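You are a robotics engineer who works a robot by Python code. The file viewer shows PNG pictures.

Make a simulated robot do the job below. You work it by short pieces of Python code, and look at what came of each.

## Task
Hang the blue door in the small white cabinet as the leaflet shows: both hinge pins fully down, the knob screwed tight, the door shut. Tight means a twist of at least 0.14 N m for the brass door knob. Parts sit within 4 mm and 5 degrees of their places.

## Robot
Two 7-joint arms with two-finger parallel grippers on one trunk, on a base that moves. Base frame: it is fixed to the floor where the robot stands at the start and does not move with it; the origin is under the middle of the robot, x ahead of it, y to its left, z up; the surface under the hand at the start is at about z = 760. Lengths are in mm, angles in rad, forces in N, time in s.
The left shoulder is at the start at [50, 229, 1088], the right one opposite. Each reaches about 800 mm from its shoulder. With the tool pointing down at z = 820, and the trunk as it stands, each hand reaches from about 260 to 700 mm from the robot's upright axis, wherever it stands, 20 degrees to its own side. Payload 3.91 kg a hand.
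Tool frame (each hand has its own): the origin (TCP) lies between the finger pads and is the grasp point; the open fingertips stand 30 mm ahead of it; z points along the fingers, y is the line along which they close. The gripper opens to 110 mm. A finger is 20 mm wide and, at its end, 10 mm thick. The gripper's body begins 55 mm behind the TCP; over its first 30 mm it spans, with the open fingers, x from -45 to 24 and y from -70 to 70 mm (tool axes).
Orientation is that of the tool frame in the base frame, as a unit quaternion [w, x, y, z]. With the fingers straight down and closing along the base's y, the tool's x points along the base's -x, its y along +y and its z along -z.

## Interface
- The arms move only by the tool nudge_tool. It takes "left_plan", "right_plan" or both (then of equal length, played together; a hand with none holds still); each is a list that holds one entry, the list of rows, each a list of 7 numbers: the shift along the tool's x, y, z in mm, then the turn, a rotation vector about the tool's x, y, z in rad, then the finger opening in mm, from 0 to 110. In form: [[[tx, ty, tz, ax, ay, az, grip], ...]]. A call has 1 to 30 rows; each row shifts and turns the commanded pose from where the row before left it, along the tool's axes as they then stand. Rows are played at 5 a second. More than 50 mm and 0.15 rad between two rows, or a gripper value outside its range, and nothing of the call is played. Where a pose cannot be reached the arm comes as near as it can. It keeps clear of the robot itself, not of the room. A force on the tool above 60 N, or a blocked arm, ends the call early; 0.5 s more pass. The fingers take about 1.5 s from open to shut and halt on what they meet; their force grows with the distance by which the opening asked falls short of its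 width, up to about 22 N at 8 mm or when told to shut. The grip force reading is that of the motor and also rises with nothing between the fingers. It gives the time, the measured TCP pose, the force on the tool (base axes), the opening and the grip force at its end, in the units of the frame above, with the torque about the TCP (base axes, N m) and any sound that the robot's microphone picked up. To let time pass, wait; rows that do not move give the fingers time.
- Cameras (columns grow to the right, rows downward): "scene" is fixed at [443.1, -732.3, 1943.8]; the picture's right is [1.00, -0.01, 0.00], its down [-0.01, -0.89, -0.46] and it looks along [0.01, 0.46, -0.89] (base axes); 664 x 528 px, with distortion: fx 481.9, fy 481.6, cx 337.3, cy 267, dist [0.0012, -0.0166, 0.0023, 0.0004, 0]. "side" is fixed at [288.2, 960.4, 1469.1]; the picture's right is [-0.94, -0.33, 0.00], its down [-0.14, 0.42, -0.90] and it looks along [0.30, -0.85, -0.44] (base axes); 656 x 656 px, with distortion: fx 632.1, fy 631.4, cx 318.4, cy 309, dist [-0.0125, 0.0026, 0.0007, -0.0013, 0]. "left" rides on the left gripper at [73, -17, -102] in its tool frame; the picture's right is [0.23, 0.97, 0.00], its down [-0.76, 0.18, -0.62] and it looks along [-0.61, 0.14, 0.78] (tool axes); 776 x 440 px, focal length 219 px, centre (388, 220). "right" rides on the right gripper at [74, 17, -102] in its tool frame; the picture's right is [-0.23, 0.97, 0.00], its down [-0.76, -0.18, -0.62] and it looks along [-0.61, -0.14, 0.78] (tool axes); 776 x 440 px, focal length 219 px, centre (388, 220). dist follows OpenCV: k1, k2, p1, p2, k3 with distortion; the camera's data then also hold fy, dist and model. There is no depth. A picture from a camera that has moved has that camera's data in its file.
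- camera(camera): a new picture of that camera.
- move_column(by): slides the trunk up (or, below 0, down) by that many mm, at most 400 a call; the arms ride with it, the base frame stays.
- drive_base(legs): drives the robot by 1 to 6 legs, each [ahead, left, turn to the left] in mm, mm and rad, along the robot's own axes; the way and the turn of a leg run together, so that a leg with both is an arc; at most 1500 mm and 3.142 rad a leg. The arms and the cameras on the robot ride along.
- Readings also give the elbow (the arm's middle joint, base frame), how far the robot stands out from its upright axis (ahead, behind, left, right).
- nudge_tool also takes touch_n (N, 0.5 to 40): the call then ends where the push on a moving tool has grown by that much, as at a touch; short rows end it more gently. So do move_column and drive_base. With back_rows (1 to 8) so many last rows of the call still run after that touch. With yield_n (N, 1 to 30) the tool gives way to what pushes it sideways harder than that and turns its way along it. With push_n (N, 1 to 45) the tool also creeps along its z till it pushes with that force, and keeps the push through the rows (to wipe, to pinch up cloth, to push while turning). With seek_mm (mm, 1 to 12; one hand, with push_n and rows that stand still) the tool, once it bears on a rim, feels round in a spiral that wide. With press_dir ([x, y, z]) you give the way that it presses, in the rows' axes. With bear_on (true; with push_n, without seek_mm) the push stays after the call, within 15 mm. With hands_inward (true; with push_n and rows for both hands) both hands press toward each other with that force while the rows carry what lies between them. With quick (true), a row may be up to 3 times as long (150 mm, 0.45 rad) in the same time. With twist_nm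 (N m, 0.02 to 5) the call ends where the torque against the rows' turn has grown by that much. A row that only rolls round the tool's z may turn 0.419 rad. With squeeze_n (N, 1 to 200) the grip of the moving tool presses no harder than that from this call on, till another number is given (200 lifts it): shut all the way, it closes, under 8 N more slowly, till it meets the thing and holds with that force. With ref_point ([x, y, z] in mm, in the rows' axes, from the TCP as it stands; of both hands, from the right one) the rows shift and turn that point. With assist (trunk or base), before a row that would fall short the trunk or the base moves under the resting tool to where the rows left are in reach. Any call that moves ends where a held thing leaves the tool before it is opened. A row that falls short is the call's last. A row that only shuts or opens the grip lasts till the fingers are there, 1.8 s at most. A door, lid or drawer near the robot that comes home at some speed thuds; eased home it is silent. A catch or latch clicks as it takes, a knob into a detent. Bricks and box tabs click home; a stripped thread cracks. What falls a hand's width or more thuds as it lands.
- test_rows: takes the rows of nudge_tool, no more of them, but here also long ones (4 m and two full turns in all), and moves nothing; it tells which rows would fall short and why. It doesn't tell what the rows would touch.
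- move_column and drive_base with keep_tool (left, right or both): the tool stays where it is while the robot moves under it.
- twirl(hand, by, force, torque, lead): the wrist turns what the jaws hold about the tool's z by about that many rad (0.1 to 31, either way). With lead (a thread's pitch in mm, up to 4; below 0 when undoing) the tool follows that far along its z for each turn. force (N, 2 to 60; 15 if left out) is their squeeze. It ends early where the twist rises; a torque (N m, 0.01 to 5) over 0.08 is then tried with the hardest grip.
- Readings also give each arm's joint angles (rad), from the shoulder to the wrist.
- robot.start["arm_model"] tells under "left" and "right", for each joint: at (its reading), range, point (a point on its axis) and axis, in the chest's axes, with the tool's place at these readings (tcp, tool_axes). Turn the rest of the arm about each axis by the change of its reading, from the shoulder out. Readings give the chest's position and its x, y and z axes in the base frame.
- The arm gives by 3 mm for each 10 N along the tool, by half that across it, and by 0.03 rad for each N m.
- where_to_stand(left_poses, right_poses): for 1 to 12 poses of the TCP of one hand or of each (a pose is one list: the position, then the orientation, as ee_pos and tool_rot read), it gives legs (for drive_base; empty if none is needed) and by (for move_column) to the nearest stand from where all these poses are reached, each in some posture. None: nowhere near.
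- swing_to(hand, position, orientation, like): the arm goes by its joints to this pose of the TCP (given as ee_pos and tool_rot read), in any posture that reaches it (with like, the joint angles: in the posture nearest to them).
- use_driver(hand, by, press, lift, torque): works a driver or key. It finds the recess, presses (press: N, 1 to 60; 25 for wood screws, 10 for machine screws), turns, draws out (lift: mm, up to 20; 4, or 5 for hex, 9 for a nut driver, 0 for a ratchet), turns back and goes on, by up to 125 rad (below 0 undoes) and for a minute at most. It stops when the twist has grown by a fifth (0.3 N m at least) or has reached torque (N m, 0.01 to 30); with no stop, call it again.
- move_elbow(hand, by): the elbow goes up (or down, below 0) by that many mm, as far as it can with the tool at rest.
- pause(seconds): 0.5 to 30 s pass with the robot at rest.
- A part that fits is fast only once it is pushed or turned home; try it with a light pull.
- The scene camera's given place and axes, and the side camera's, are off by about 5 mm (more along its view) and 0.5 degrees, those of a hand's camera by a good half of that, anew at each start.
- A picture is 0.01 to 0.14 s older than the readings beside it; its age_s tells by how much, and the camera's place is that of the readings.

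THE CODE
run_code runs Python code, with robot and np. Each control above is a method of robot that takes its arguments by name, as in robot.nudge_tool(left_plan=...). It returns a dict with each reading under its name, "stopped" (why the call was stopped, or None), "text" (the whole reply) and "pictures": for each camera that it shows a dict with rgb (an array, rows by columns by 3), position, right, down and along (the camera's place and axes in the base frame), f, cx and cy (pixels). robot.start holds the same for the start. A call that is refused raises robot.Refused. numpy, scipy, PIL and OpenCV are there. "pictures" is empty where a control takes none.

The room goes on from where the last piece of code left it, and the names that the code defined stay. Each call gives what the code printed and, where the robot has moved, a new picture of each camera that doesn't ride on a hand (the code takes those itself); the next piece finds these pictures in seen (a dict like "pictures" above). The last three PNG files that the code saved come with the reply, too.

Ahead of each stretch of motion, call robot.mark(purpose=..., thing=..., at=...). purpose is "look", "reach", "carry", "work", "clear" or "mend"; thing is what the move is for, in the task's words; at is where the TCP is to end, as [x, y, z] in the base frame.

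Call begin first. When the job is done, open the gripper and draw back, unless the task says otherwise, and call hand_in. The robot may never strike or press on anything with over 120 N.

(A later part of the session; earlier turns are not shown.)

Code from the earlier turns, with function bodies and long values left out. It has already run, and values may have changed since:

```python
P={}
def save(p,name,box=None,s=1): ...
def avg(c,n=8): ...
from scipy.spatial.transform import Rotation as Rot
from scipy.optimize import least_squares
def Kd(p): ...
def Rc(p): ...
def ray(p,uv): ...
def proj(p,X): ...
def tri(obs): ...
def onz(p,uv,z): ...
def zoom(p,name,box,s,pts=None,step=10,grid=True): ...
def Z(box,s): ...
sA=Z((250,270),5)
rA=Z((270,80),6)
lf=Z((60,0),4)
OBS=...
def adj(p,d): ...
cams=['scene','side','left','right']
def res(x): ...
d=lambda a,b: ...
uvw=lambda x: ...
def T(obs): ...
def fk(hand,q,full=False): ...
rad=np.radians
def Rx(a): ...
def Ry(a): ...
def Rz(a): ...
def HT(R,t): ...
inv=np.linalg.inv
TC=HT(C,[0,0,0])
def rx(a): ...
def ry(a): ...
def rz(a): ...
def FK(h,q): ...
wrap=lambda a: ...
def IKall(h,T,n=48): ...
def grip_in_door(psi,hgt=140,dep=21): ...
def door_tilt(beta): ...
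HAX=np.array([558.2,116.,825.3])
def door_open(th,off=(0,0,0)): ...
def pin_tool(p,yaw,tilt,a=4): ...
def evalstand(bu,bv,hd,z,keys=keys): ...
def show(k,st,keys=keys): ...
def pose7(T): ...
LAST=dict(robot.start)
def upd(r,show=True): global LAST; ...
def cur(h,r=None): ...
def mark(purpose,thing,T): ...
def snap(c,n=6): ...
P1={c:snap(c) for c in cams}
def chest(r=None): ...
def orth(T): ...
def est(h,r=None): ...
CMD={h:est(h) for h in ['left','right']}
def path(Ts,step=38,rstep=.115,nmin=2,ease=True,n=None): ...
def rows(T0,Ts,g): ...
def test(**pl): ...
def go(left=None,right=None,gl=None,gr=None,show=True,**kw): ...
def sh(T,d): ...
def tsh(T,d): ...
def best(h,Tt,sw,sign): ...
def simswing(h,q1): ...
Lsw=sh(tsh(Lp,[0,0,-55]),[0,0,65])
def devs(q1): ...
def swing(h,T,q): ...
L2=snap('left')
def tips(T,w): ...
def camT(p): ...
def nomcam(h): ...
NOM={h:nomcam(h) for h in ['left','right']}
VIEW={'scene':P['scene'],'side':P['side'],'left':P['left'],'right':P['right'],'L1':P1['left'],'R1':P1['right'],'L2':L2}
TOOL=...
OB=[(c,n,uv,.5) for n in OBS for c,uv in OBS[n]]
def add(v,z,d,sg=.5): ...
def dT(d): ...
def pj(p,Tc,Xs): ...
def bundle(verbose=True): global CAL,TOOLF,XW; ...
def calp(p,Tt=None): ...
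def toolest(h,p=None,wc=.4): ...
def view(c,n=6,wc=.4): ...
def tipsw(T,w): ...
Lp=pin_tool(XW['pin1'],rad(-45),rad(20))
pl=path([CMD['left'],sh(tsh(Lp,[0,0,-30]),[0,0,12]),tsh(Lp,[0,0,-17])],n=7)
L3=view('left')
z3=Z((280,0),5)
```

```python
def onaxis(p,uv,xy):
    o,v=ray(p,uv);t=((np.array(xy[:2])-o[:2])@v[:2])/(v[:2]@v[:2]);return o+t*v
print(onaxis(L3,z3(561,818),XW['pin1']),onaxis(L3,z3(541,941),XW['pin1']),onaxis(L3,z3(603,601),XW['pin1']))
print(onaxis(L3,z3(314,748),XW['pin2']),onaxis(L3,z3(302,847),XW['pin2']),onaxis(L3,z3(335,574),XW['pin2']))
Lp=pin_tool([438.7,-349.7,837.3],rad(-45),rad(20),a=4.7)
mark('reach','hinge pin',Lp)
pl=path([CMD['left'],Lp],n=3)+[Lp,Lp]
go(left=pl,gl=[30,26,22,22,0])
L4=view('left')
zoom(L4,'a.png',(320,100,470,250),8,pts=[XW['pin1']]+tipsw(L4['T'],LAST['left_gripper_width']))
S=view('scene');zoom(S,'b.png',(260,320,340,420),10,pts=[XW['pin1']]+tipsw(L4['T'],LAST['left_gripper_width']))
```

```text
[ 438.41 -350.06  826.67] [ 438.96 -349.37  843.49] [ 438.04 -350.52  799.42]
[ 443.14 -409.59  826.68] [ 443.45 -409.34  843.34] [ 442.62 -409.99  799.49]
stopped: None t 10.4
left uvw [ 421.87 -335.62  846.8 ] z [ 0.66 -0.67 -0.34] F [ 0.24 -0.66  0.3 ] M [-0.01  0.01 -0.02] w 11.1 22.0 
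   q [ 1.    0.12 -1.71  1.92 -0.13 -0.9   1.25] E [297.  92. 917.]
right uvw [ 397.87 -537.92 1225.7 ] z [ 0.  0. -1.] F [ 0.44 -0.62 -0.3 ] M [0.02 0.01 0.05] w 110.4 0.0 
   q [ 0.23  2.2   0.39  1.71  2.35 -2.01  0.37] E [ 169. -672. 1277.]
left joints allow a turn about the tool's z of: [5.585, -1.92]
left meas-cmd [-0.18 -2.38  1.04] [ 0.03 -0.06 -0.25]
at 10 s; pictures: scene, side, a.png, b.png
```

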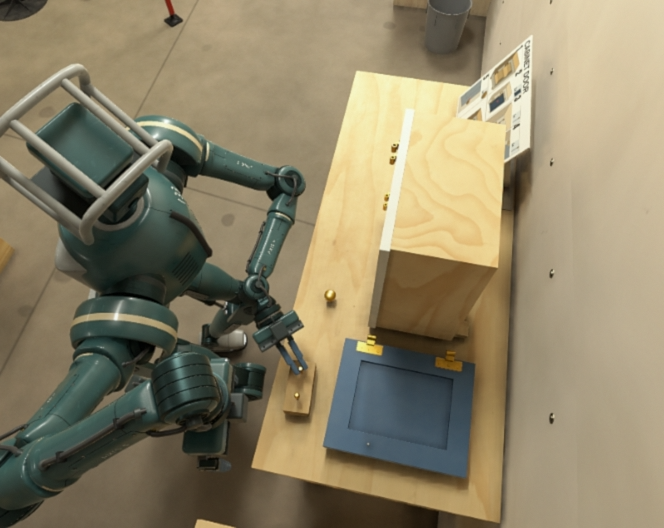

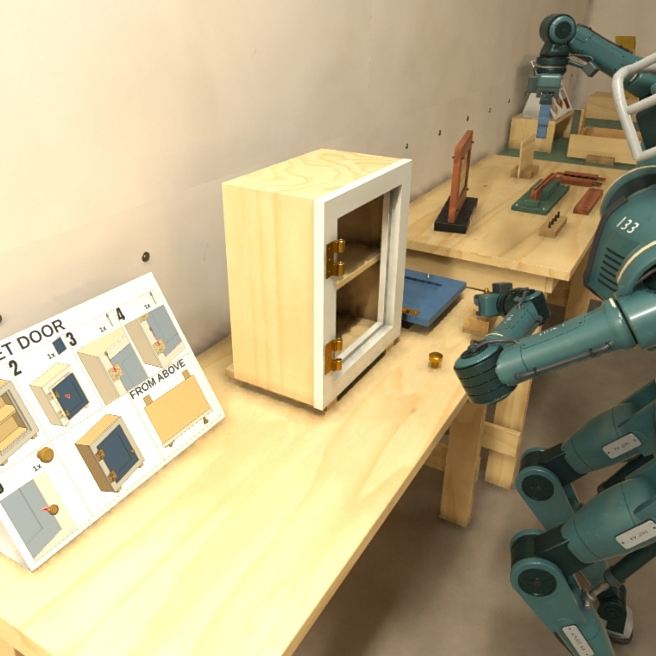

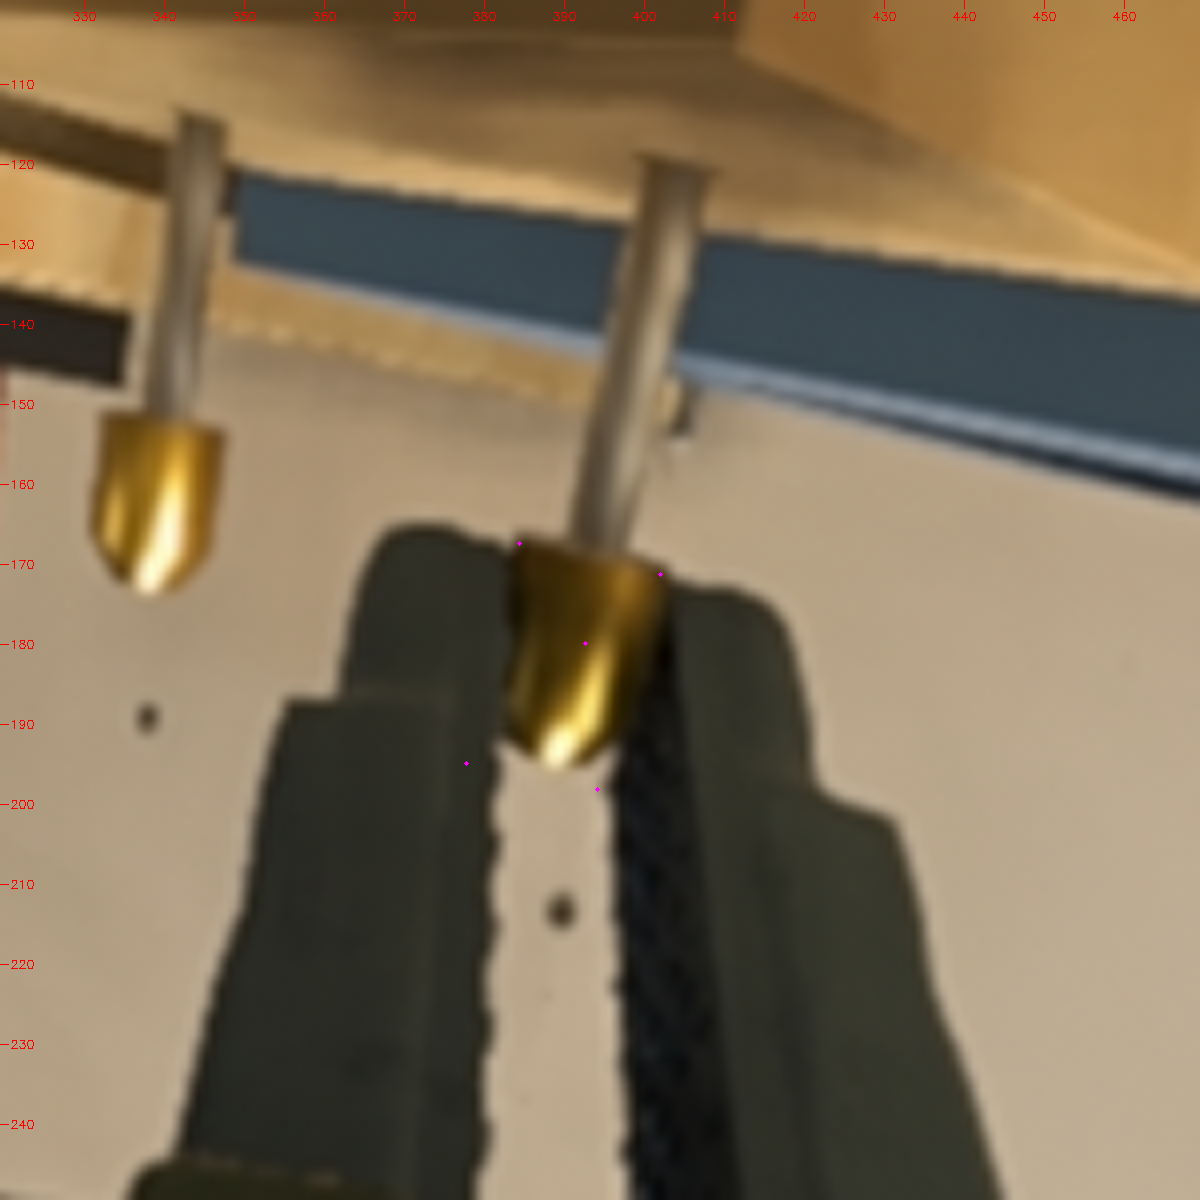

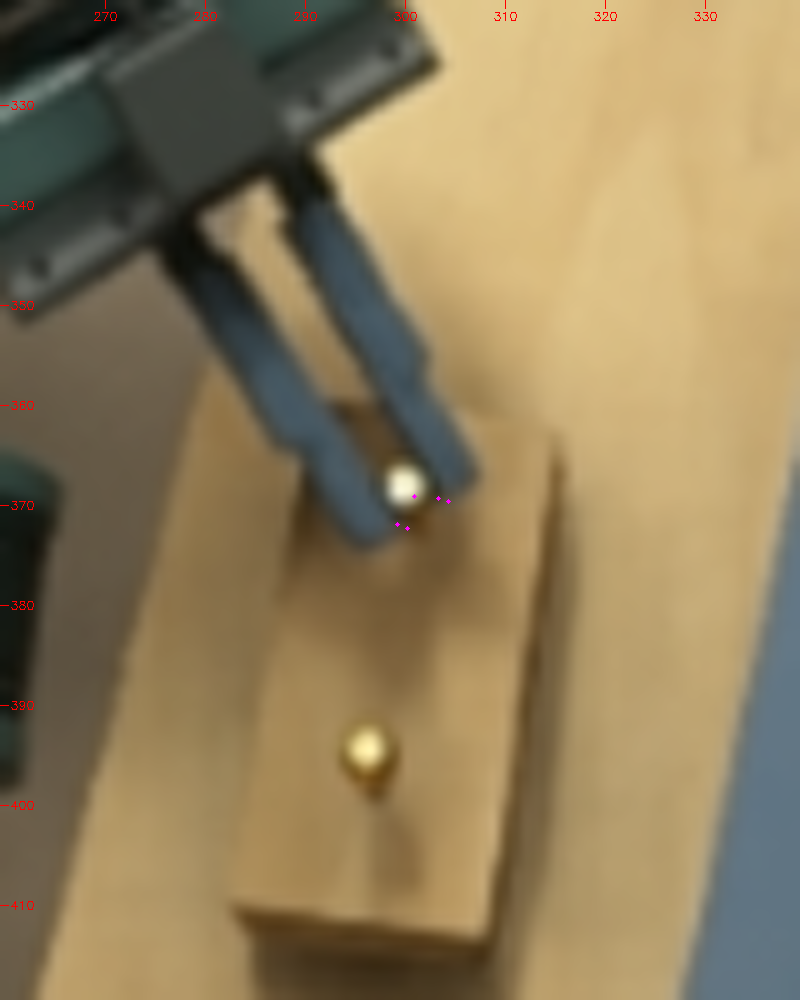

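```python
def sync(h,w=.6):
    CMD[h]=orth((1-w)*CMD[h]+w*est(h))
sync('left')
PIN1_T=L4['T'].copy()
Lwait=pin_tool([505,159,1130],rad(-20),rad(20),a=4.7)
A=CMD['left']
pl=[sh(A,[0,0,d]) for d in (5,16,30,46)]
pl+=path([pl[-1],sh(A,[2,20,95]),Lwait],ease=True)[1:]
print(len(pl));r=test(left=pl)
if 'every row' in r['text']:
    mark('carry','hinge pin',Lwait)
    go(left=pl)
    L5=view('left')
    zoom(L5,'a.png',(290,20,470,230),6,pts=list(XW.values()))
    zoom(L5,'b.png',(0,0,776,440),2,pts=list(XW.values()),step=50)
```

```text
21
every row is in reach
stopped: None t 15.0
left uvw [ 481.66  168.75 1137.  ] z [ 0.88 -0.33 -0.34] F [-0.18 -0.14  0.4 ] M [-0.02 -0.    0.  ] w 11.1 22.0 
   q [ 1.52  1.41 -1.14  2.03  1.6  -0.7   0.14] E [  52.  334. 1097.]
right uvw [ 397.87 -537.92 1225.7 ] z [ 0.  0. -1.] F [ 0.23  0.36 -0.4 ] M [ 0.02 -0.02 -0.01] w 110.4 0.0 
   q [ 0.23  2.19  0.38  1.72  2.34 -2.    0.38] E [ 169. -675. 1277.]
left joints allow a turn about the tool's z of: [3.142, -2.793]
left meas-cmd [-1.14  2.05 -2.01] [-0.24 -0.07 -0.15]
at 15 s; pictures: scene, side, a.png, b.png
```

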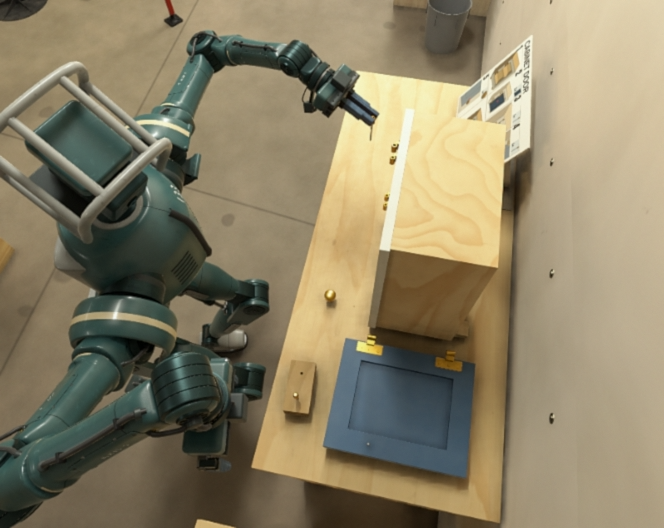

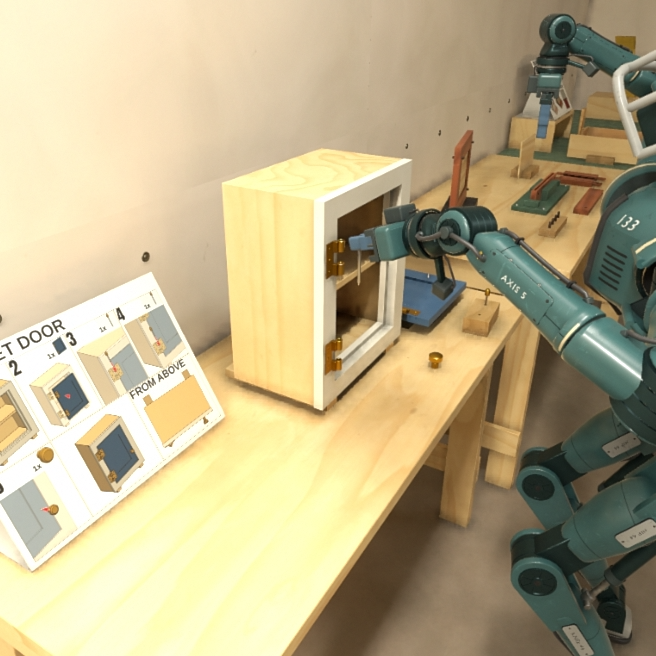

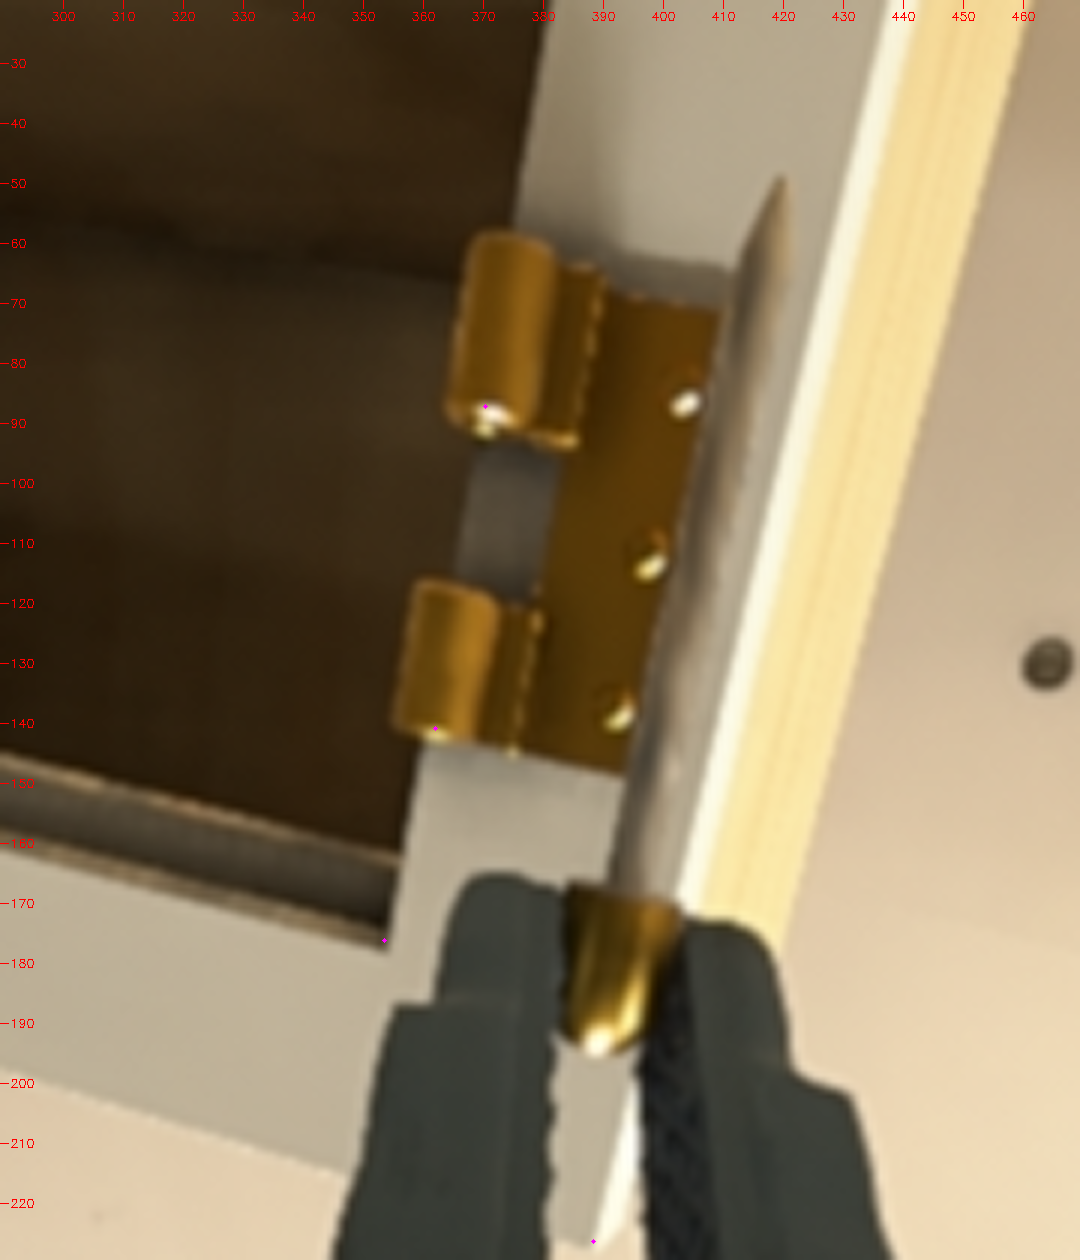

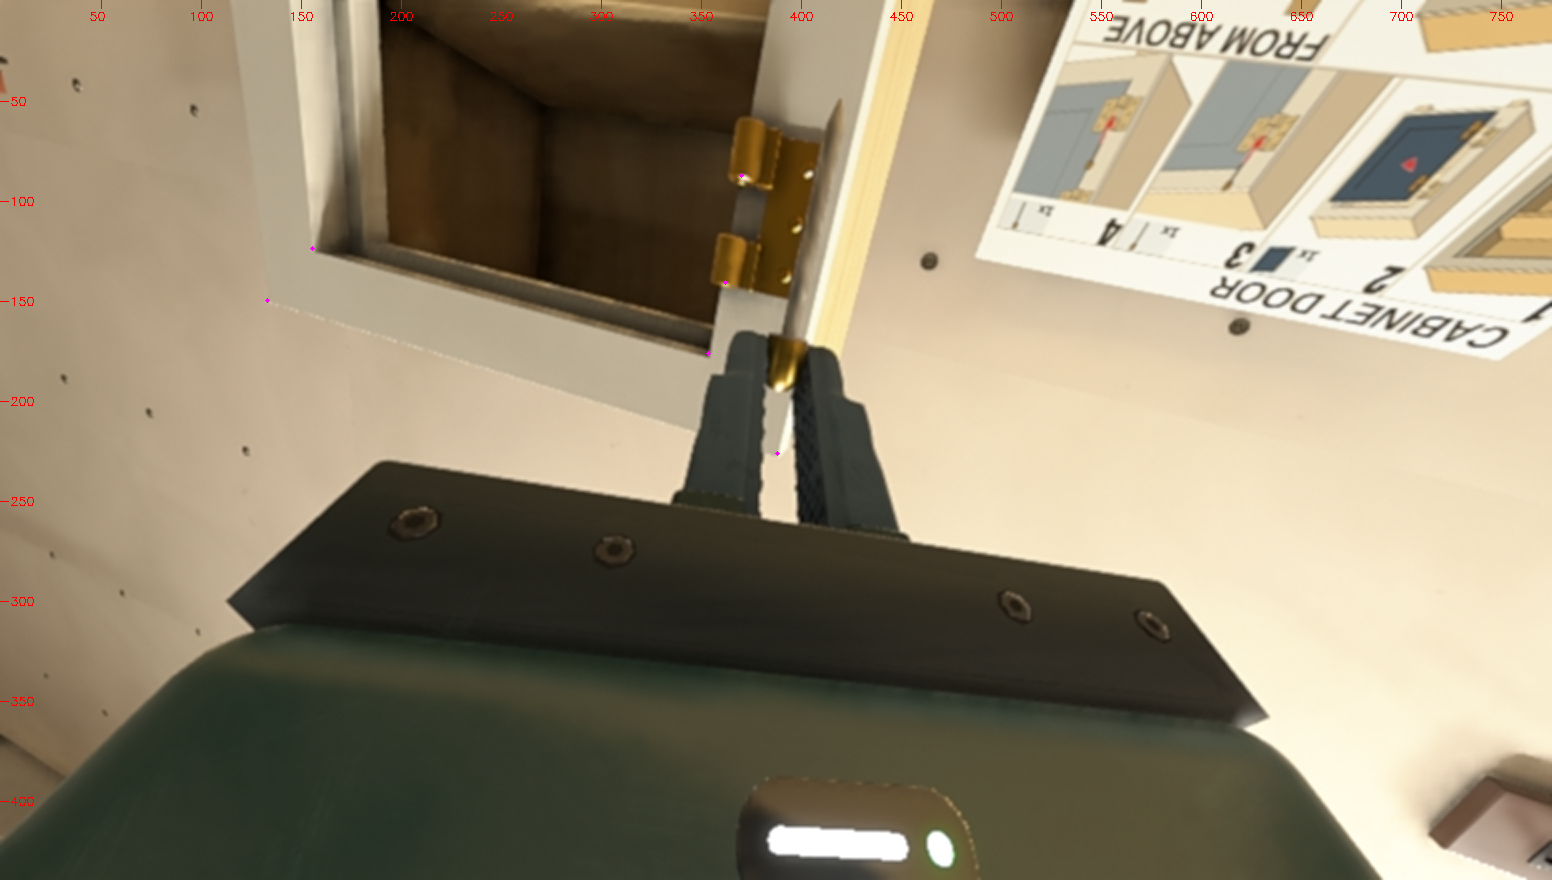

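```python
VIEW['L5']=L5['raw'];TOOL['L5']=toolest('left',L5['raw'],.15)
z5=Z((290,20),6)
add('L5',z5,dict(OTL=(388,951),FTL=(592,1247),H1=(434,733),H1b=(489,418)),.4)
add('L5',Z((0,0),2),dict(OTR=(312,250),FTR=(268,302)),.6)
bundle(False)
for n in ['H1','H1b','OTL','FTL','DBL','DBR','DTL','DTR','DK','tc','speck','stud','pin2']: print(n,XW[n])
print('batten',onz(calp(L3['raw'],TOOLF['L3']),(587.8,121),759.5))
def grip_in_door(psi,hgt=140,dep=25):
    z=np.array([0,np.cos(psi),np.sin(psi)]);y=np.array([-1.,0,0]);x=np.cross(y,z)
    return HT(np.c_[x,y,z],[20.3,-261.7+dep,hgt])
G=grip_in_door(rad(25))
Dflat=HT(Rz(rad(-0.48))@Ry(np.pi/2),[523.8,-238,819.3])
def door_tilt(beta):
    pv=np.array([680,-269,790.]);R=Rx(-beta);return HT(R,pv-R@pv)@Dflat
Rg=door_tilt(rad(9.0))@G
Ft=np.array([0,-55,30.]);Ff=(Rg@np.r_[Ft,1])[:3];print(Rg[:3,3],Ff)
def rp(d,tl,yw):
    R=Rx(-rad(tl))@Rz(rad(yw))@Rg[:3,:3];return HT(R,Ff+d-R@Ft)
Rsw=rp([-35,-72,105],2,-30);Rpre=rp([-27,-60,4],8,-12)
plr=path([Rsw,rp([-33,-70,35],7,-20),Rpre],n=7);plr2=path([Rpre,rp([-18,-40,0],5.5,-8),Rg],n=7)
fp=np.array([[x,y,z,1] for x in(-10,10) for y,z in [(-55,30),(-65,30),(-69,2),(-70,-58),(-55,0),(-55,-20),(-55,-45)]]+[[x,-62,z,1] for x in (-24,24) for z in (-58,-100)])
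for t in plr+plr2:
    p=(fp@t.T)[:,:3];Wr=t[:3,3]-190*t[:3,2];under=p[p[:,1]>-503];cam=(t@NOM['right'])[:3,3]
    print('low',p[:,2].min().round(1),'under',under[:,2].max().round(1) if len(under) else None,'vmax',p[:,1].max().round(),'W',Wr.round(),'dnb',np.hypot(max(Wr[1]+692,0),Wr[2]-822).round(),'cam',cam.round())
sol=[o for o in IKall('right',inv(chest())@Rsw,96) if o[2][5]>0.2 and 1.9<o[1]<2.25 and o[2][1]>1.5]
for o in sol: print(round(o[1],2),o[2],devs(o[2]))
```

```text
H1 [ 559.99  114.83 1105.42]
H1b [ 560.79  114.4  1063.99]
OTL [ 572.02  108.1  1139.22]
FTL [ 572.1   152.27 1178.  ]
DBL [ 523.74 -246.44  808.  ]
DBR [ 521.73 -499.45  807.67]
DTL [ 837.63 -248.96  806.28]
DTR [ 834.11 -502.29  808.11]
DK [ 576.33 -238.08  819.3 ]
tc [ 370.98 -570.73  757.54]
speck [ 526.19 -141.63  760.13]
stud [ 617.99 -477.88  820.48]
pin2 [ 443.   -409.55  833.13]
batten [ 583.14 -264.65  759.5 ]
[ 661.81 -471.91  831.25] [ 674.72 -453.77  772.69]
low 857.3 under None vmax -518.0 W [ 466. -640.  959.] dnb 147.0 cam [ 495. -528.  953.]
low 839.3 under None vmax -519.0 W [ 471. -644.  945.] dnb 132.0 cam [ 496. -531.  936.]
low 816.3 under None vmax -518.0 W [ 479. -650.  926.] dnb 112.0 cam [ 497. -536.  914.]
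low 796.6 under None vmax -517.0 W [ 489. -656.  910.] dnb 95.0 cam [ 500. -541.  895.]
low 779.9 under None vmax -514.0 W [ 501. -661.  896.] dnb 80.0 cam [ 504. -546.  880.]
low 770.0 under None vmax -510.0 W [ 511. -663.  888.] dnb 72.0 cam [ 509. -548.  871.]
low 765.6 under None vmax -508.0 W [ 516. -664.  884.] dnb 68.0 cam [ 511. -549.  867.]
low 764.5 under None vmax -504.0 W [ 520. -663.  882.] dnb 67.0 cam [ 514. -548.  866.]
low 762.6 under 772.3 vmax -496.0 W [ 529. -660.  877.] dnb 64.0 cam [ 519. -545.  864.]
low 761.7 under 773.7 vmax -484.0 W [ 542. -656.  872.] dnb 62.0 cam [ 527. -541.  862.]
low 761.5 under 777.0 vmax -473.0 W [ 554. -651.  868.] dnb 61.0 cam [ 534. -537.  861.]
low 761.7 under 778.2 vmax -461.0 W [ 567. -647.  863.] dnb 61.0 cam [ 542. -533.  859.]
low 761.9 under 779.3 vmax -453.0 W [ 576. -643.  860.] dnb 62.0 cam [ 548. -530.  858.]
low 762.1 under 780.4 vmax -450.0 W [ 580. -641.  858.] dnb 62.0 cam [ 551. -529.  857.]
2.23 [-0.32  1.85 -0.34  1.82  1.35  0.57  1.75] (np.float64(93.77128799099967), np.float64(-566.101424823192), np.float64(450.4659940822187))
2.16 [-0.25  1.8  -0.37  1.82  1.29  0.52  1.77] (np.float64(96.66574552166561), np.float64(-573.9427669555923), np.float64(452.220751106702))
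2.09 [-0.16  1.75 -0.42  1.82  1.22  0.47  1.81] (np.float64(101.28729263231938), np.float64(-584.3811506963696), np.float64(455.86984152200176))
2.03 [-0.01  1.71 -0.52  1.82  1.14  0.42  1.85] (np.float64(109.04611436378194), np.float64(-599.4912267535134), np.float64(462.98864476610555))
1.96 [ 0.25  1.66 -0.74  1.82  1.04  0.37  1.92] (np.float64(123.35395276263193), np.float64(-624.2072679169261), np.float64(477.84386765692784))
at 15 s; pictures: none, as the robot has not moved
```

```python
Rg=door_tilt(rad(10.0))@G;Ff=(Rg@np.r_[Ft,1])[:3]
Rsw=rp([-35,-72,102],1,-30);Rpre=rp([-27,-62,7],7,-12)
qr=min([o for o in IKall('right',inv(chest())@Rsw,96) if o[2][5]>0.2 and o[2][1]>1.5],key=lambda o:abs(o[1]-2.12))[2];print(qr,devs(qr))
mark('reach','blue door',Rg)
r=swing('right',Rsw,qr)
R2=view('right')
plr=path([Rsw,rp([-33,-70,38],6,-20),Rpre],n=7)
def door_open(th,off=(0,0,0)): return HT(Rz(-th),HAX+off)
HAX=np.array([560.3,114.6,822.5])
test(right=plr+[Rg,sh(Rg,[0,-20,60]),door_open(rad(10),(-70,-340,60))@G,door_open(rad(19),(-40,-20,0))@G,door_open(rad(19))@G])
zoom(R2,'b.png',(0,0,776,440),2,pts=list(XW.values()),step=50)
```

```text
[-0.16  1.75 -0.42  1.81  1.21  0.46  1.83] (np.float64(101.7911590654831), np.float64(-585.4325780480054), np.float64(456.2514581851804))
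stopped: None t 18.7
left uvw [ 481.38  168.59 1136.7 ] z [ 0.88 -0.32 -0.34] F [-0.63  0.07 -1.  ] M [ 0.03  0.01 -0.01] w 11.1 21.8 
   q [ 1.63  1.41 -1.24  2.03  1.62 -0.69  0.14] E [  50.  331. 1096.]
right uvw [ 619.76 -533.67  937.6 ] z [ 0.82  0.55 -0.17] F [0.5  1.03 0.6 ] M [-0.02 -0.    0.01] w 110.4 0.0 
   q [-0.18  1.78 -0.41  1.83  1.26  0.48  1.8 ] E [ 233. -719. 1144.]
err [0.15 0.02 0.16]
every row is in reach
at 19 s; pictures: scene, side, b.png
```

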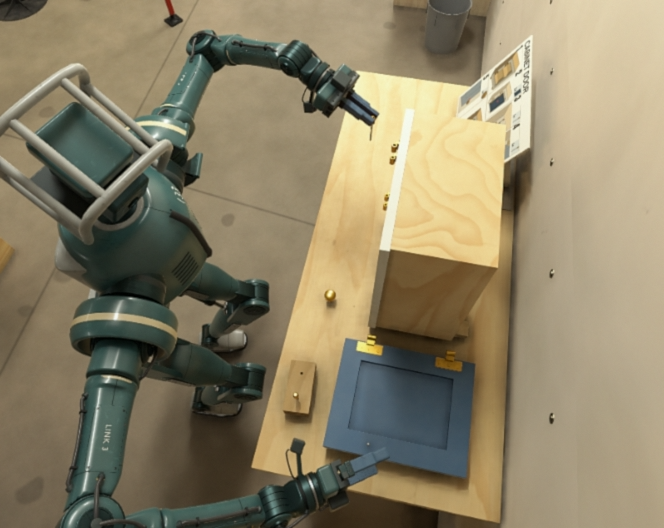

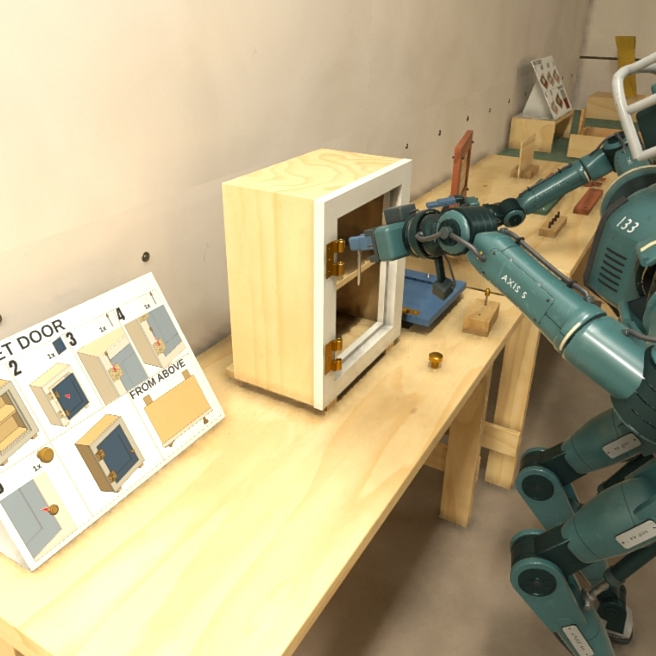

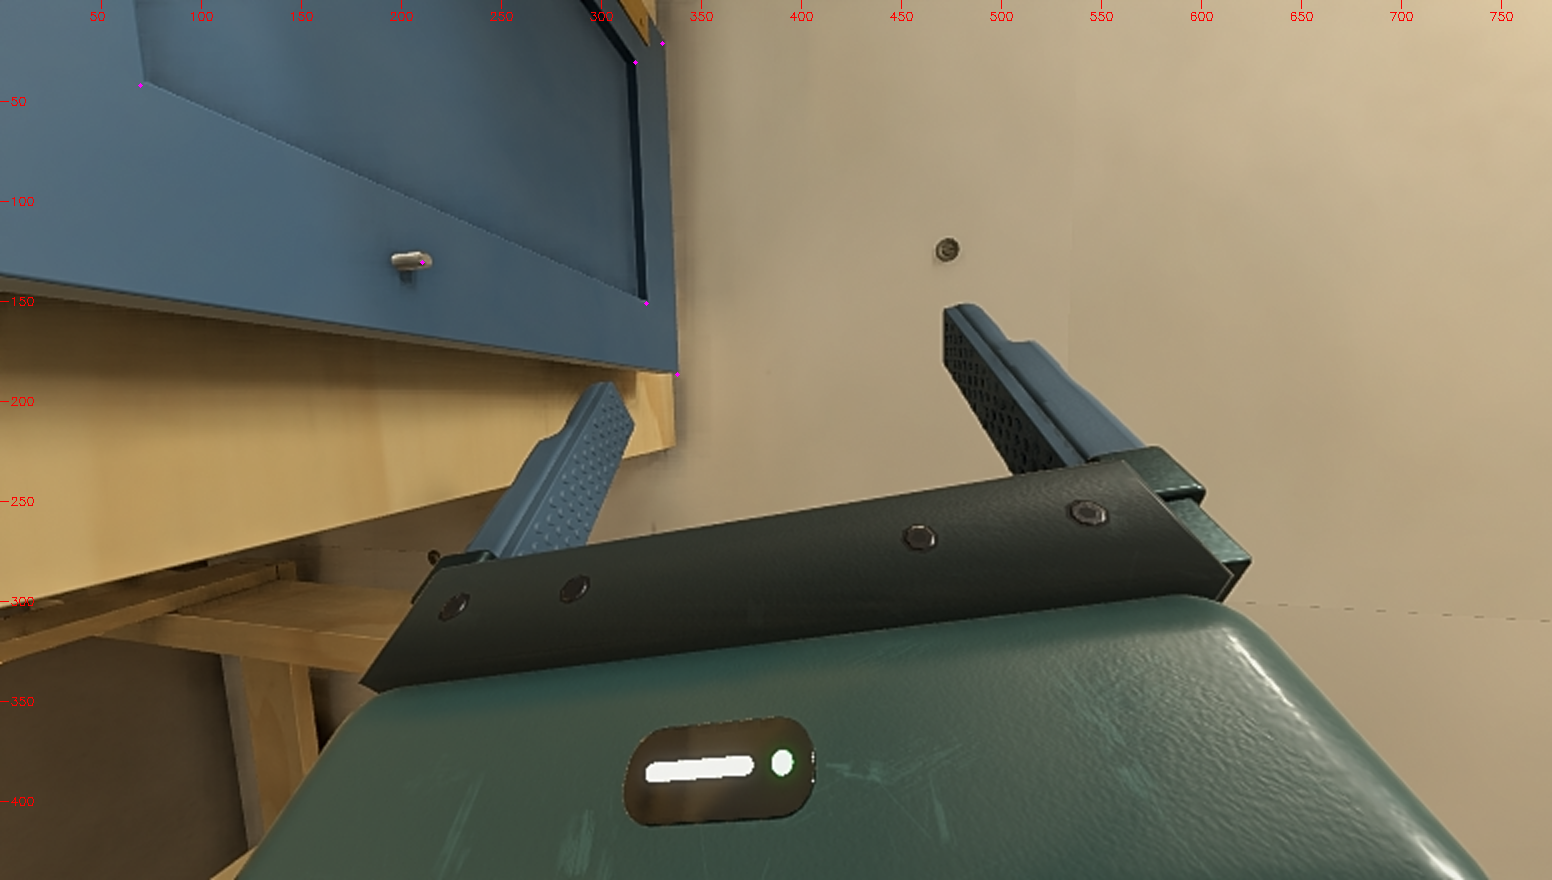

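```python
VIEW['R2']=R2['raw'];TOOL['R2']=R2['T']
add('R2',Z((0,0),2),dict(pBR=(144,80),pTR=(647,301),pTL=(635,62),DTR=(679,373),DTL=(664,41),stud=(424,261)),.5)
r=go(right=plr)
R3=view('right')
zoom(R3,'b.png',(0,0,776,440),2,pts=list(XW.values()),step=50)
```

```text
stopped: None t 20.9
left uvw [ 481.5   168.51 1136.8 ] z [ 0.88 -0.32 -0.34] F [-0.33  0.13  0.3 ] M [0.01 0.02 0.  ] w 11.1 22.5 
   q [ 1.64  1.41 -1.26  2.03  1.62 -0.69  0.14] E [  50.  331. 1096.]
right uvw [ 631.95 -524.56  842.3 ] z [ 0.61  0.75 -0.25] F [-0.24  0.15 -0.4 ] M [0.01 0.05 0.01] w 110.4 0.0 
   q [-1.15  2.02  0.17  1.42  1.05  0.92  1.97] E [ 328. -673. 1125.]
right joints allow a turn about the tool's z of: [1.047, -4.887]
right meas-cmd [ 0.36 -1.87 -0.28] [-0.21 -0.18 -0.26]
at 21 s; pictures: scene, side, b.png
```

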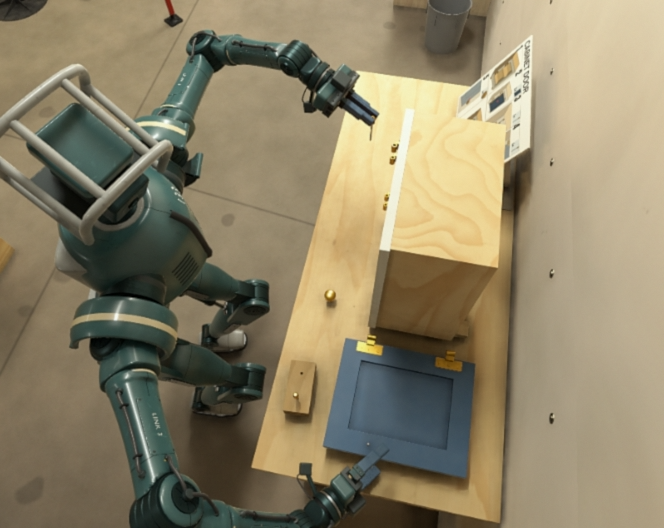

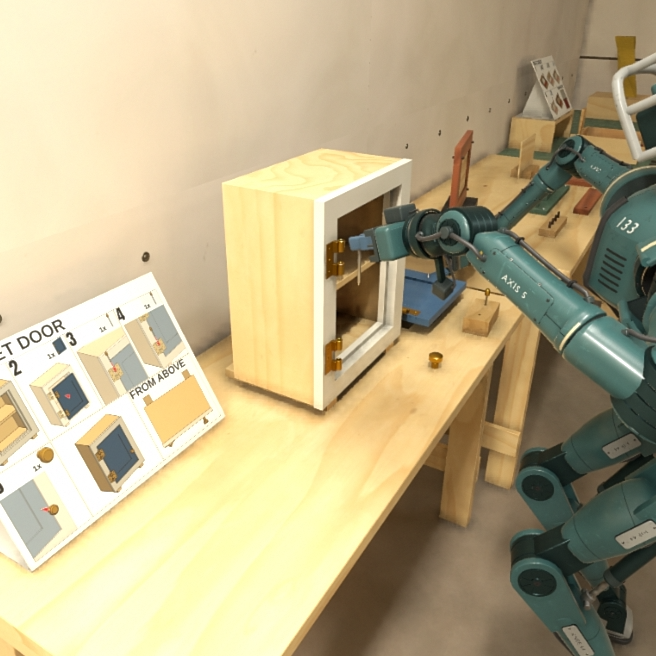

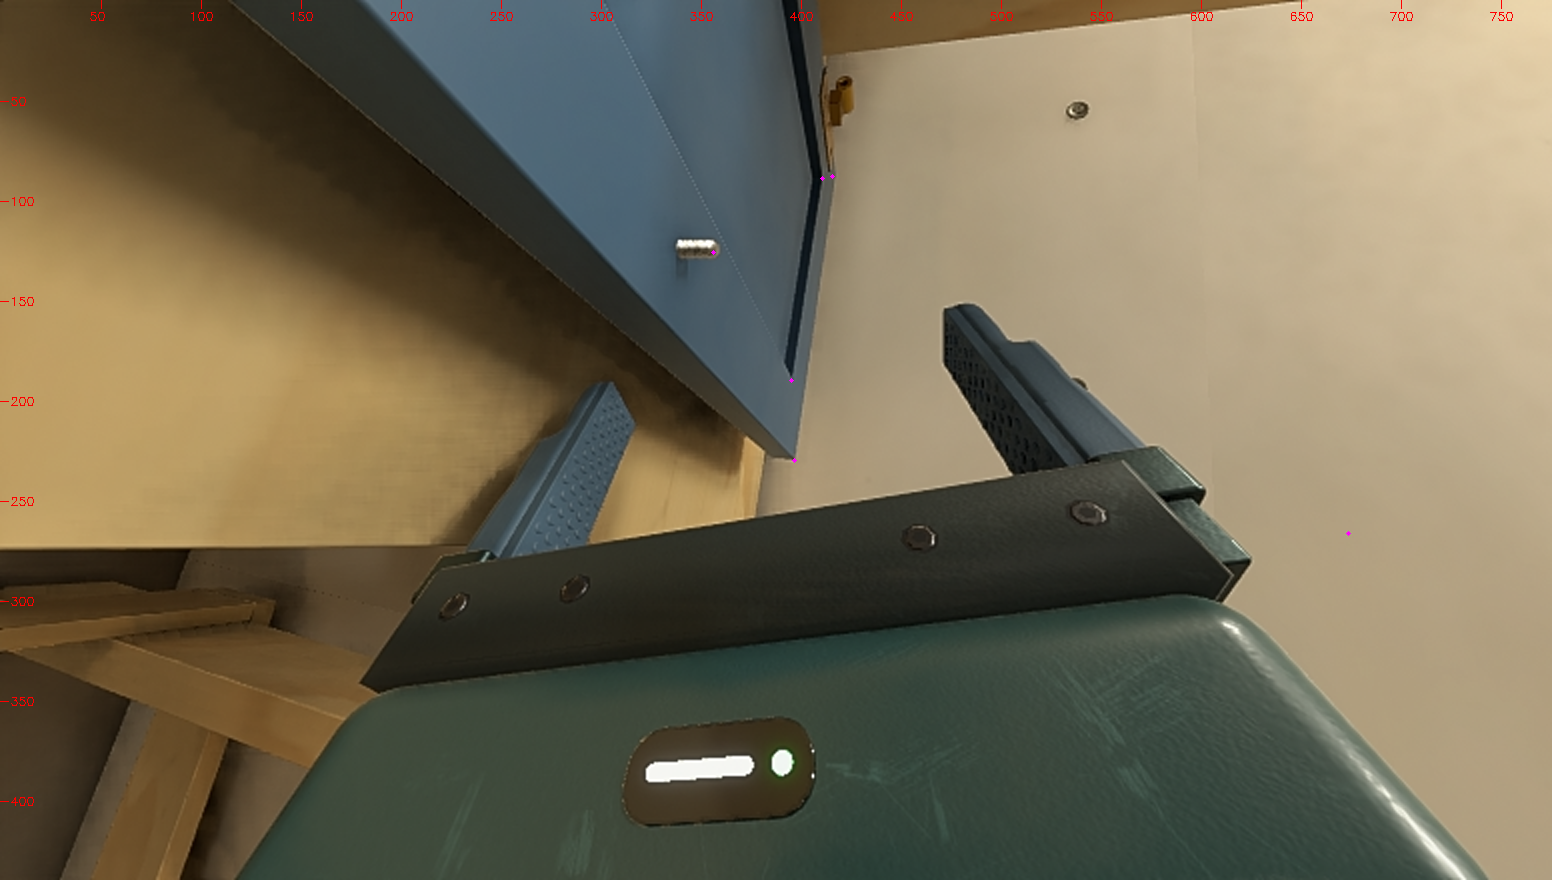

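```python
VIEW['R3']=R3['raw'];TOOL['R3']=toolest('right',R3['raw'],.15)
add('R3',Z((0,0),2),dict(pTR=(792,379),pTL=(822,177),DTR=(795,460),DTL=(834,175),stud=(714,249)),.5)
plr2=path([Rpre,rp([-18,-40,3],4.5,-8),Rg],n=7)
r=test(right=plr2+[sh(Rg,[0,-20,60]),door_open(rad(10),(-70,-340,60))@G,door_open(rad(19),(-40,-20,0))@G,door_open(rad(19))@G])
if 'every row' in r['text']:
    r=go(right=plr2,touch_n=5)
    R4=view('right')
    zoom(R4,'b.png',(0,0,776,440),2,pts=list(XW.values()),step=50)
```

```text
right hand would fall short: row 2, 3, 4, 5, 6, 7, 8 (row 2: joint 1 at its end (1 is at the shoulder); short by 8.0 mm and 0.035 rad; another posture of the arm reaches the last pose; with assist the robot looks for a place from which the rows are in reach)
at 21 s; pictures: scene, side
```

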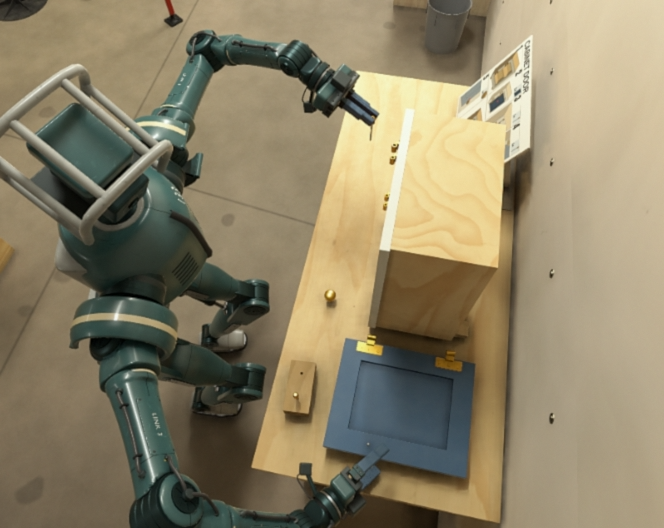

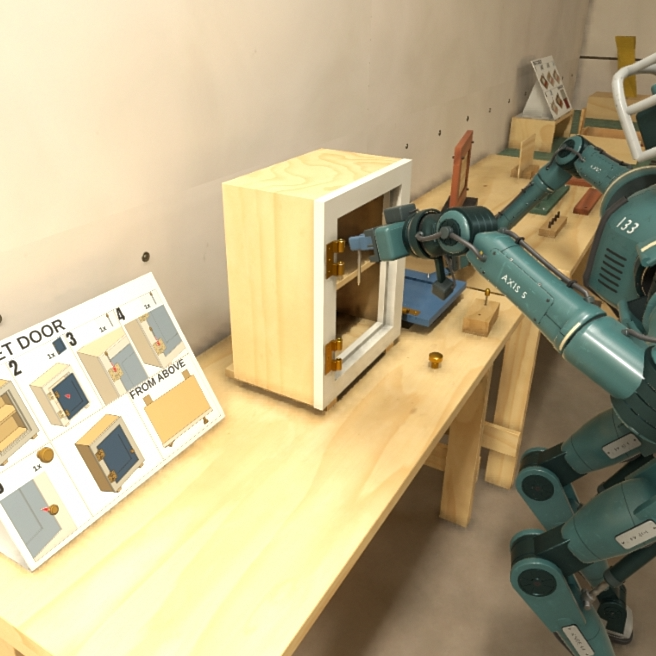

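```python
print(LAST['chest position'],LAST['trunk travel left (down, up)'])
Rup=door_open(rad(10),(-70,-340,60))@G;Rfin=door_open(rad(19))@G
for dz in [0,-60,-110]:
    B=sh(chest(),[0,0,dz]);print('dz',dz)
    for nm,Tt in [('pre',Rpre),('g',Rg),('up',Rup)]:
        for o in sorted(IKall('right',inv(B)@Tt,32),key=lambda o:o[1]):
            if o[2][5]>0 and 1.1<o[1]<2.8 and (o[2][1]>1.57 or nm=='up'): print('  ',nm,round(o[1],2),o[2],(B@np.r_[o[3],1])[:3].round())
q0=np.array(LAST['right_joint angles']);B=chest()
for sw in [1.3,1.6,1.9]:
    print(sw);simswing('right',best('right',Rpre,sw,1))
```

```text
[-0.3, -216.7, 1087.6] [-308.0, 195.0]
dz 0
   pre 2.55 [-1.15  2.03  0.16  1.43  1.06  0.92  1.97] [ 330. -669. 1127.]
   pre 2.75 [-1.13  2.15 -0.01  1.43  1.25  1.04  1.91] [ 353. -646. 1142.]
   up 1.18 [-0.42  0.98  0.4   1.89 -0.09  1.14  1.45] [ 145. -693.  929.]
   up 1.37 [-0.54  1.13  0.38  1.89  0.1   1.14  1.28] [ 151. -713.  969.]
   up 1.57 [-0.71  1.27  0.42  1.89  0.28  1.17  1.1 ] [ 163. -726. 1012.]
   up 1.77 [-1.05  1.41  0.64  1.89  0.45  1.23  0.94] [ 179. -732. 1055.]
   up 1.77 [ 2.09  1.73 -2.5   1.89  0.45  1.23  0.94] [ 179. -732. 1055.]
   up 1.96 [ 0.87  1.66 -1.41  1.89  0.6   1.31  0.8 ] [ 200. -731. 1095.]
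   up 2.16 [-0.1   1.76 -0.56  1.89  0.74  1.41  0.67] [ 225. -721. 1133.]
   up 2.36 [-0.39  1.9  -0.4   1.89  0.87  1.53  0.56] [ 253. -705. 1166.]
   up 2.55 [-0.54  2.04 -0.38  1.89  0.98  1.66  0.46] [ 282. -682. 1193.]
   up 2.75 [-0.66  2.19 -0.4   1.89  1.08  1.79  0.37] [ 311. -653. 1213.]
dz -60
   pre 2.16 [-0.88  1.81  0.25  1.54  0.6   0.69  2.31] [ 272. -705. 1062.]
   pre 2.36 [-0.81  1.94  0.04  1.54  0.85  0.79  2.15] [ 293. -689. 1091.]
   pre 2.55 [-0.82  2.07 -0.09  1.54  1.06  0.9   2.05] [ 315. -668. 1114.]
   pre 2.75 [-0.85  2.21 -0.2   1.54  1.24  1.03  1.98] [ 338. -642. 1132.]
   up 1.18 [-0.45  1.06  0.54  1.96 -0.02  1.05  1.55] [ 152. -706.  893.]
   up 1.37 [-0.66  1.2   0.61  1.96  0.18  1.06  1.36] [ 153. -723.  937.]
   up 1.37 [ 2.48  1.94 -2.53  1.96  0.18  1.06  1.36] [ 153. -723.  937.]
   up 1.57 [-1.01  1.32  0.83  1.96  0.37  1.11  1.18] [ 159. -733.  983.]
   up 1.57 [ 2.14  1.82 -2.31  1.96  0.37  1.11  1.18] [ 159. -733.  983.]
   up 1.77 [ 1.43  1.74 -1.74  1.96  0.54  1.18  1.01] [ 171. -735. 1029.]
   up 1.96 [ 0.58  1.78 -1.01  1.96  0.7   1.28  0.87] [ 187. -730. 1073.]
   up 2.16 [ 0.12  1.89 -0.67  1.96  0.83  1.39  0.75] [ 208. -717. 1114.]
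   up 2.36 [-0.13  2.02 -0.56  1.96  0.95  1.52  0.64] [ 232. -697. 1150.]
   up 2.55 [-0.3   2.16 -0.52  1.96  1.05  1.66  0.55] [ 258. -670. 1179.]
   up 2.75 [-0.43  2.3  -0.53  1.96  1.15  1.81  0.48] [ 286. -639. 1201.]
dz -110
   pre 1.96 [-0.54  1.72  0.13  1.6   0.28  0.62  2.63] [ 245. -717. 1010.]
   pre 2.16 [-0.51  1.86 -0.04  1.6   0.58  0.68  2.41] [ 261. -704. 1044.]
   pre 2.36 [-0.55  2.   -0.15  1.6   0.84  0.78  2.25] [ 279. -686. 1075.]
   pre 2.55 [-0.6   2.13 -0.24  1.6   1.05  0.89  2.14] [ 300. -663. 1100.]
   pre 2.75 [-0.67  2.27 -0.32  1.6   1.23  1.02  2.06] [ 322. -635. 1118.]
   g 2.36 [-1.04  2.08  0.32  1.35  0.77  1.    2.38] [ 337. -659. 1040.]
   g 2.55 [-0.99  2.19  0.12  1.35  0.97  1.1   2.29] [ 353. -637. 1061.]
   g 2.75 [-0.98  2.31 -0.04  1.35  1.15  1.21  2.22] [ 369. -611. 1077.]
   up 1.18 [-0.48  1.14  0.66  2.    0.05  0.98  1.62] [ 161. -715.  866.]
   up 1.18 [ 2.67  2.   -2.48  2.    0.05  0.98  1.62] [ 161. -715.  866.]
   up 1.37 [-0.78  1.26  0.84  2.    0.26  1.01  1.42] [ 156. -729.  911.]
   up 1.37 [ 2.36  1.88 -2.31  2.    0.26  1.01  1.42] [ 156. -729.  911.]
   up 1.57 [ 1.82  1.79 -1.89  2.    0.45  1.06  1.24] [ 158. -735.  959.]
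   up 1.77 [ 1.07  1.79 -1.27  2.    0.63  1.15  1.08] [ 164. -734. 1007.]
   up 1.96 [ 0.52  1.88 -0.85  2.    0.78  1.26  0.95] [ 176. -725. 1053.]
   up 2.16 [ 0.2   1.99 -0.66  2.    0.91  1.38  0.83] [ 192. -709. 1095.]
   up 2.36 [ 0.    2.13 -0.59  2.    1.03  1.52  0.74] [ 212. -686. 1132.]
   up 2.55 [-0.15  2.26 -0.58  2.    1.13  1.67  0.66] [ 236. -657. 1162.]
   up 2.75 [2.86 0.74 2.55 2.   1.22 1.82 0.59] [ 262. -623. 1185.]
   up 2.75 [-0.28  2.4  -0.59  2.    1.22  1.82  0.59] [ 262. -623. 1185.]
1.3
0.0 tcp [ 632. -525.  844.] W [ 516. -668.  891.] E [ 328. -671. 1126.] off 0
0.1 tcp [ 624. -548.  860.] W [ 509. -691.  909.] E [ 303. -687. 1128.] off 15
0.2 tcp [ 615. -567.  871.] W [ 500. -710.  920.] E [ 279. -701. 1124.] off 27
0.3 tcp [ 606. -581.  875.] W [ 491. -724.  926.] E [ 257. -713. 1114.] off 36
0.4 tcp [ 598. -591.  874.] W [ 484. -733.  926.] E [ 237. -721. 1098.] off 43
0.5 tcp [ 594. -595.  870.] W [ 478. -736.  922.] E [ 222. -726. 1078.] off 47
0.6 tcp [ 592. -592.  862.] W [ 477. -734.  915.] E [ 211. -727. 1055.] off 48
0.7 tcp [ 595. -584.  854.] W [ 480. -726.  907.] E [ 206. -724. 1029.] off 44
0.8 tcp [ 603. -569.  847.] W [ 488. -711.  899.] E [ 206. -718. 1003.] off 35
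0.9 tcp [ 615. -549.  843.] W [ 500. -692.  893.] E [ 212. -707.  977.] off 21
1.0 tcp [ 632. -523.  843.] W [ 516. -666.  891.] E [ 224. -694.  954.] off 0
1.6
0.0 tcp [ 632. -525.  844.] W [ 516. -668.  891.] E [ 328. -671. 1126.] off 0
0.1 tcp [ 626. -551.  860.] W [ 509. -692.  910.] E [ 305. -686. 1131.] off 12
0.2 tcp [ 619. -572.  869.] W [ 500. -711.  922.] E [ 283. -699. 1129.] off 23
0.3 tcp [ 611. -589.  874.] W [ 490. -726.  927.] E [ 262. -710. 1122.] off 32
0.4 tcp [ 604. -600.  873.] W [ 482. -735.  928.] E [ 244. -718. 1110.] off 38
0.5 tcp [ 599. -604.  868.] W [ 477. -739.  923.] E [ 229. -723. 1093.] off 43
0.6 tcp [ 598. -601.  861.] W [ 476. -736.  916.] E [ 220. -726. 1073.] off 44
0.7 tcp [ 600. -592.  853.] W [ 479. -727.  907.] E [ 215. -725. 1052.] off 41
0.8 tcp [ 607. -575.  847.] W [ 487. -713.  899.] E [ 216. -721. 1029.] off 33
0.9 tcp [ 617. -552.  843.] W [ 500. -692.  893.] E [ 222. -714. 1007.] off 19
1.0 tcp [ 632. -523.  843.] W [ 516. -666.  891.] E [ 234. -704.  987.] off 0
1.9
0.0 tcp [ 632. -525.  844.] W [ 516. -668.  891.] E [ 328. -671. 1126.] off 0
0.1 tcp [ 629. -566.  865.] W [ 505. -701.  917.] E [ 304. -685. 1139.] off 12
0.2 tcp [ 621. -601.  877.] W [ 491. -728.  932.] E [ 279. -698. 1144.] off 24
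0.3 tcp [ 611. -627.  882.] W [ 475. -748.  938.] E [ 257. -709. 1140.] off 35
0.4 tcp [ 601. -642.  879.] W [ 462. -759.  934.] E [ 238. -718. 1130.] off 45
0.5 tcp [ 595. -646.  871.] W [ 454. -762.  925.] E [ 225. -724. 1115.] off 52
0.6 tcp [ 593. -638.  859.] W [ 454. -756.  912.] E [ 219. -726. 1097.] off 55
0.7 tcp [ 597. -620.  849.] W [ 460. -742.  899.] E [ 219. -726. 1078.] off 51
0.8 tcp [ 606. -593.  841.] W [ 474. -722.  890.] E [ 227. -723. 1061.] off 40
0.9 tcp [ 618. -560.  839.] W [ 494. -696.  886.] E [ 241. -717. 1048.] off 23
1.0 tcp [ 632. -523.  843.] W [ 516. -666.  891.] E [ 259. -709. 1041.] off 0
at 21 s; pictures: none, as the robot has not moved
```

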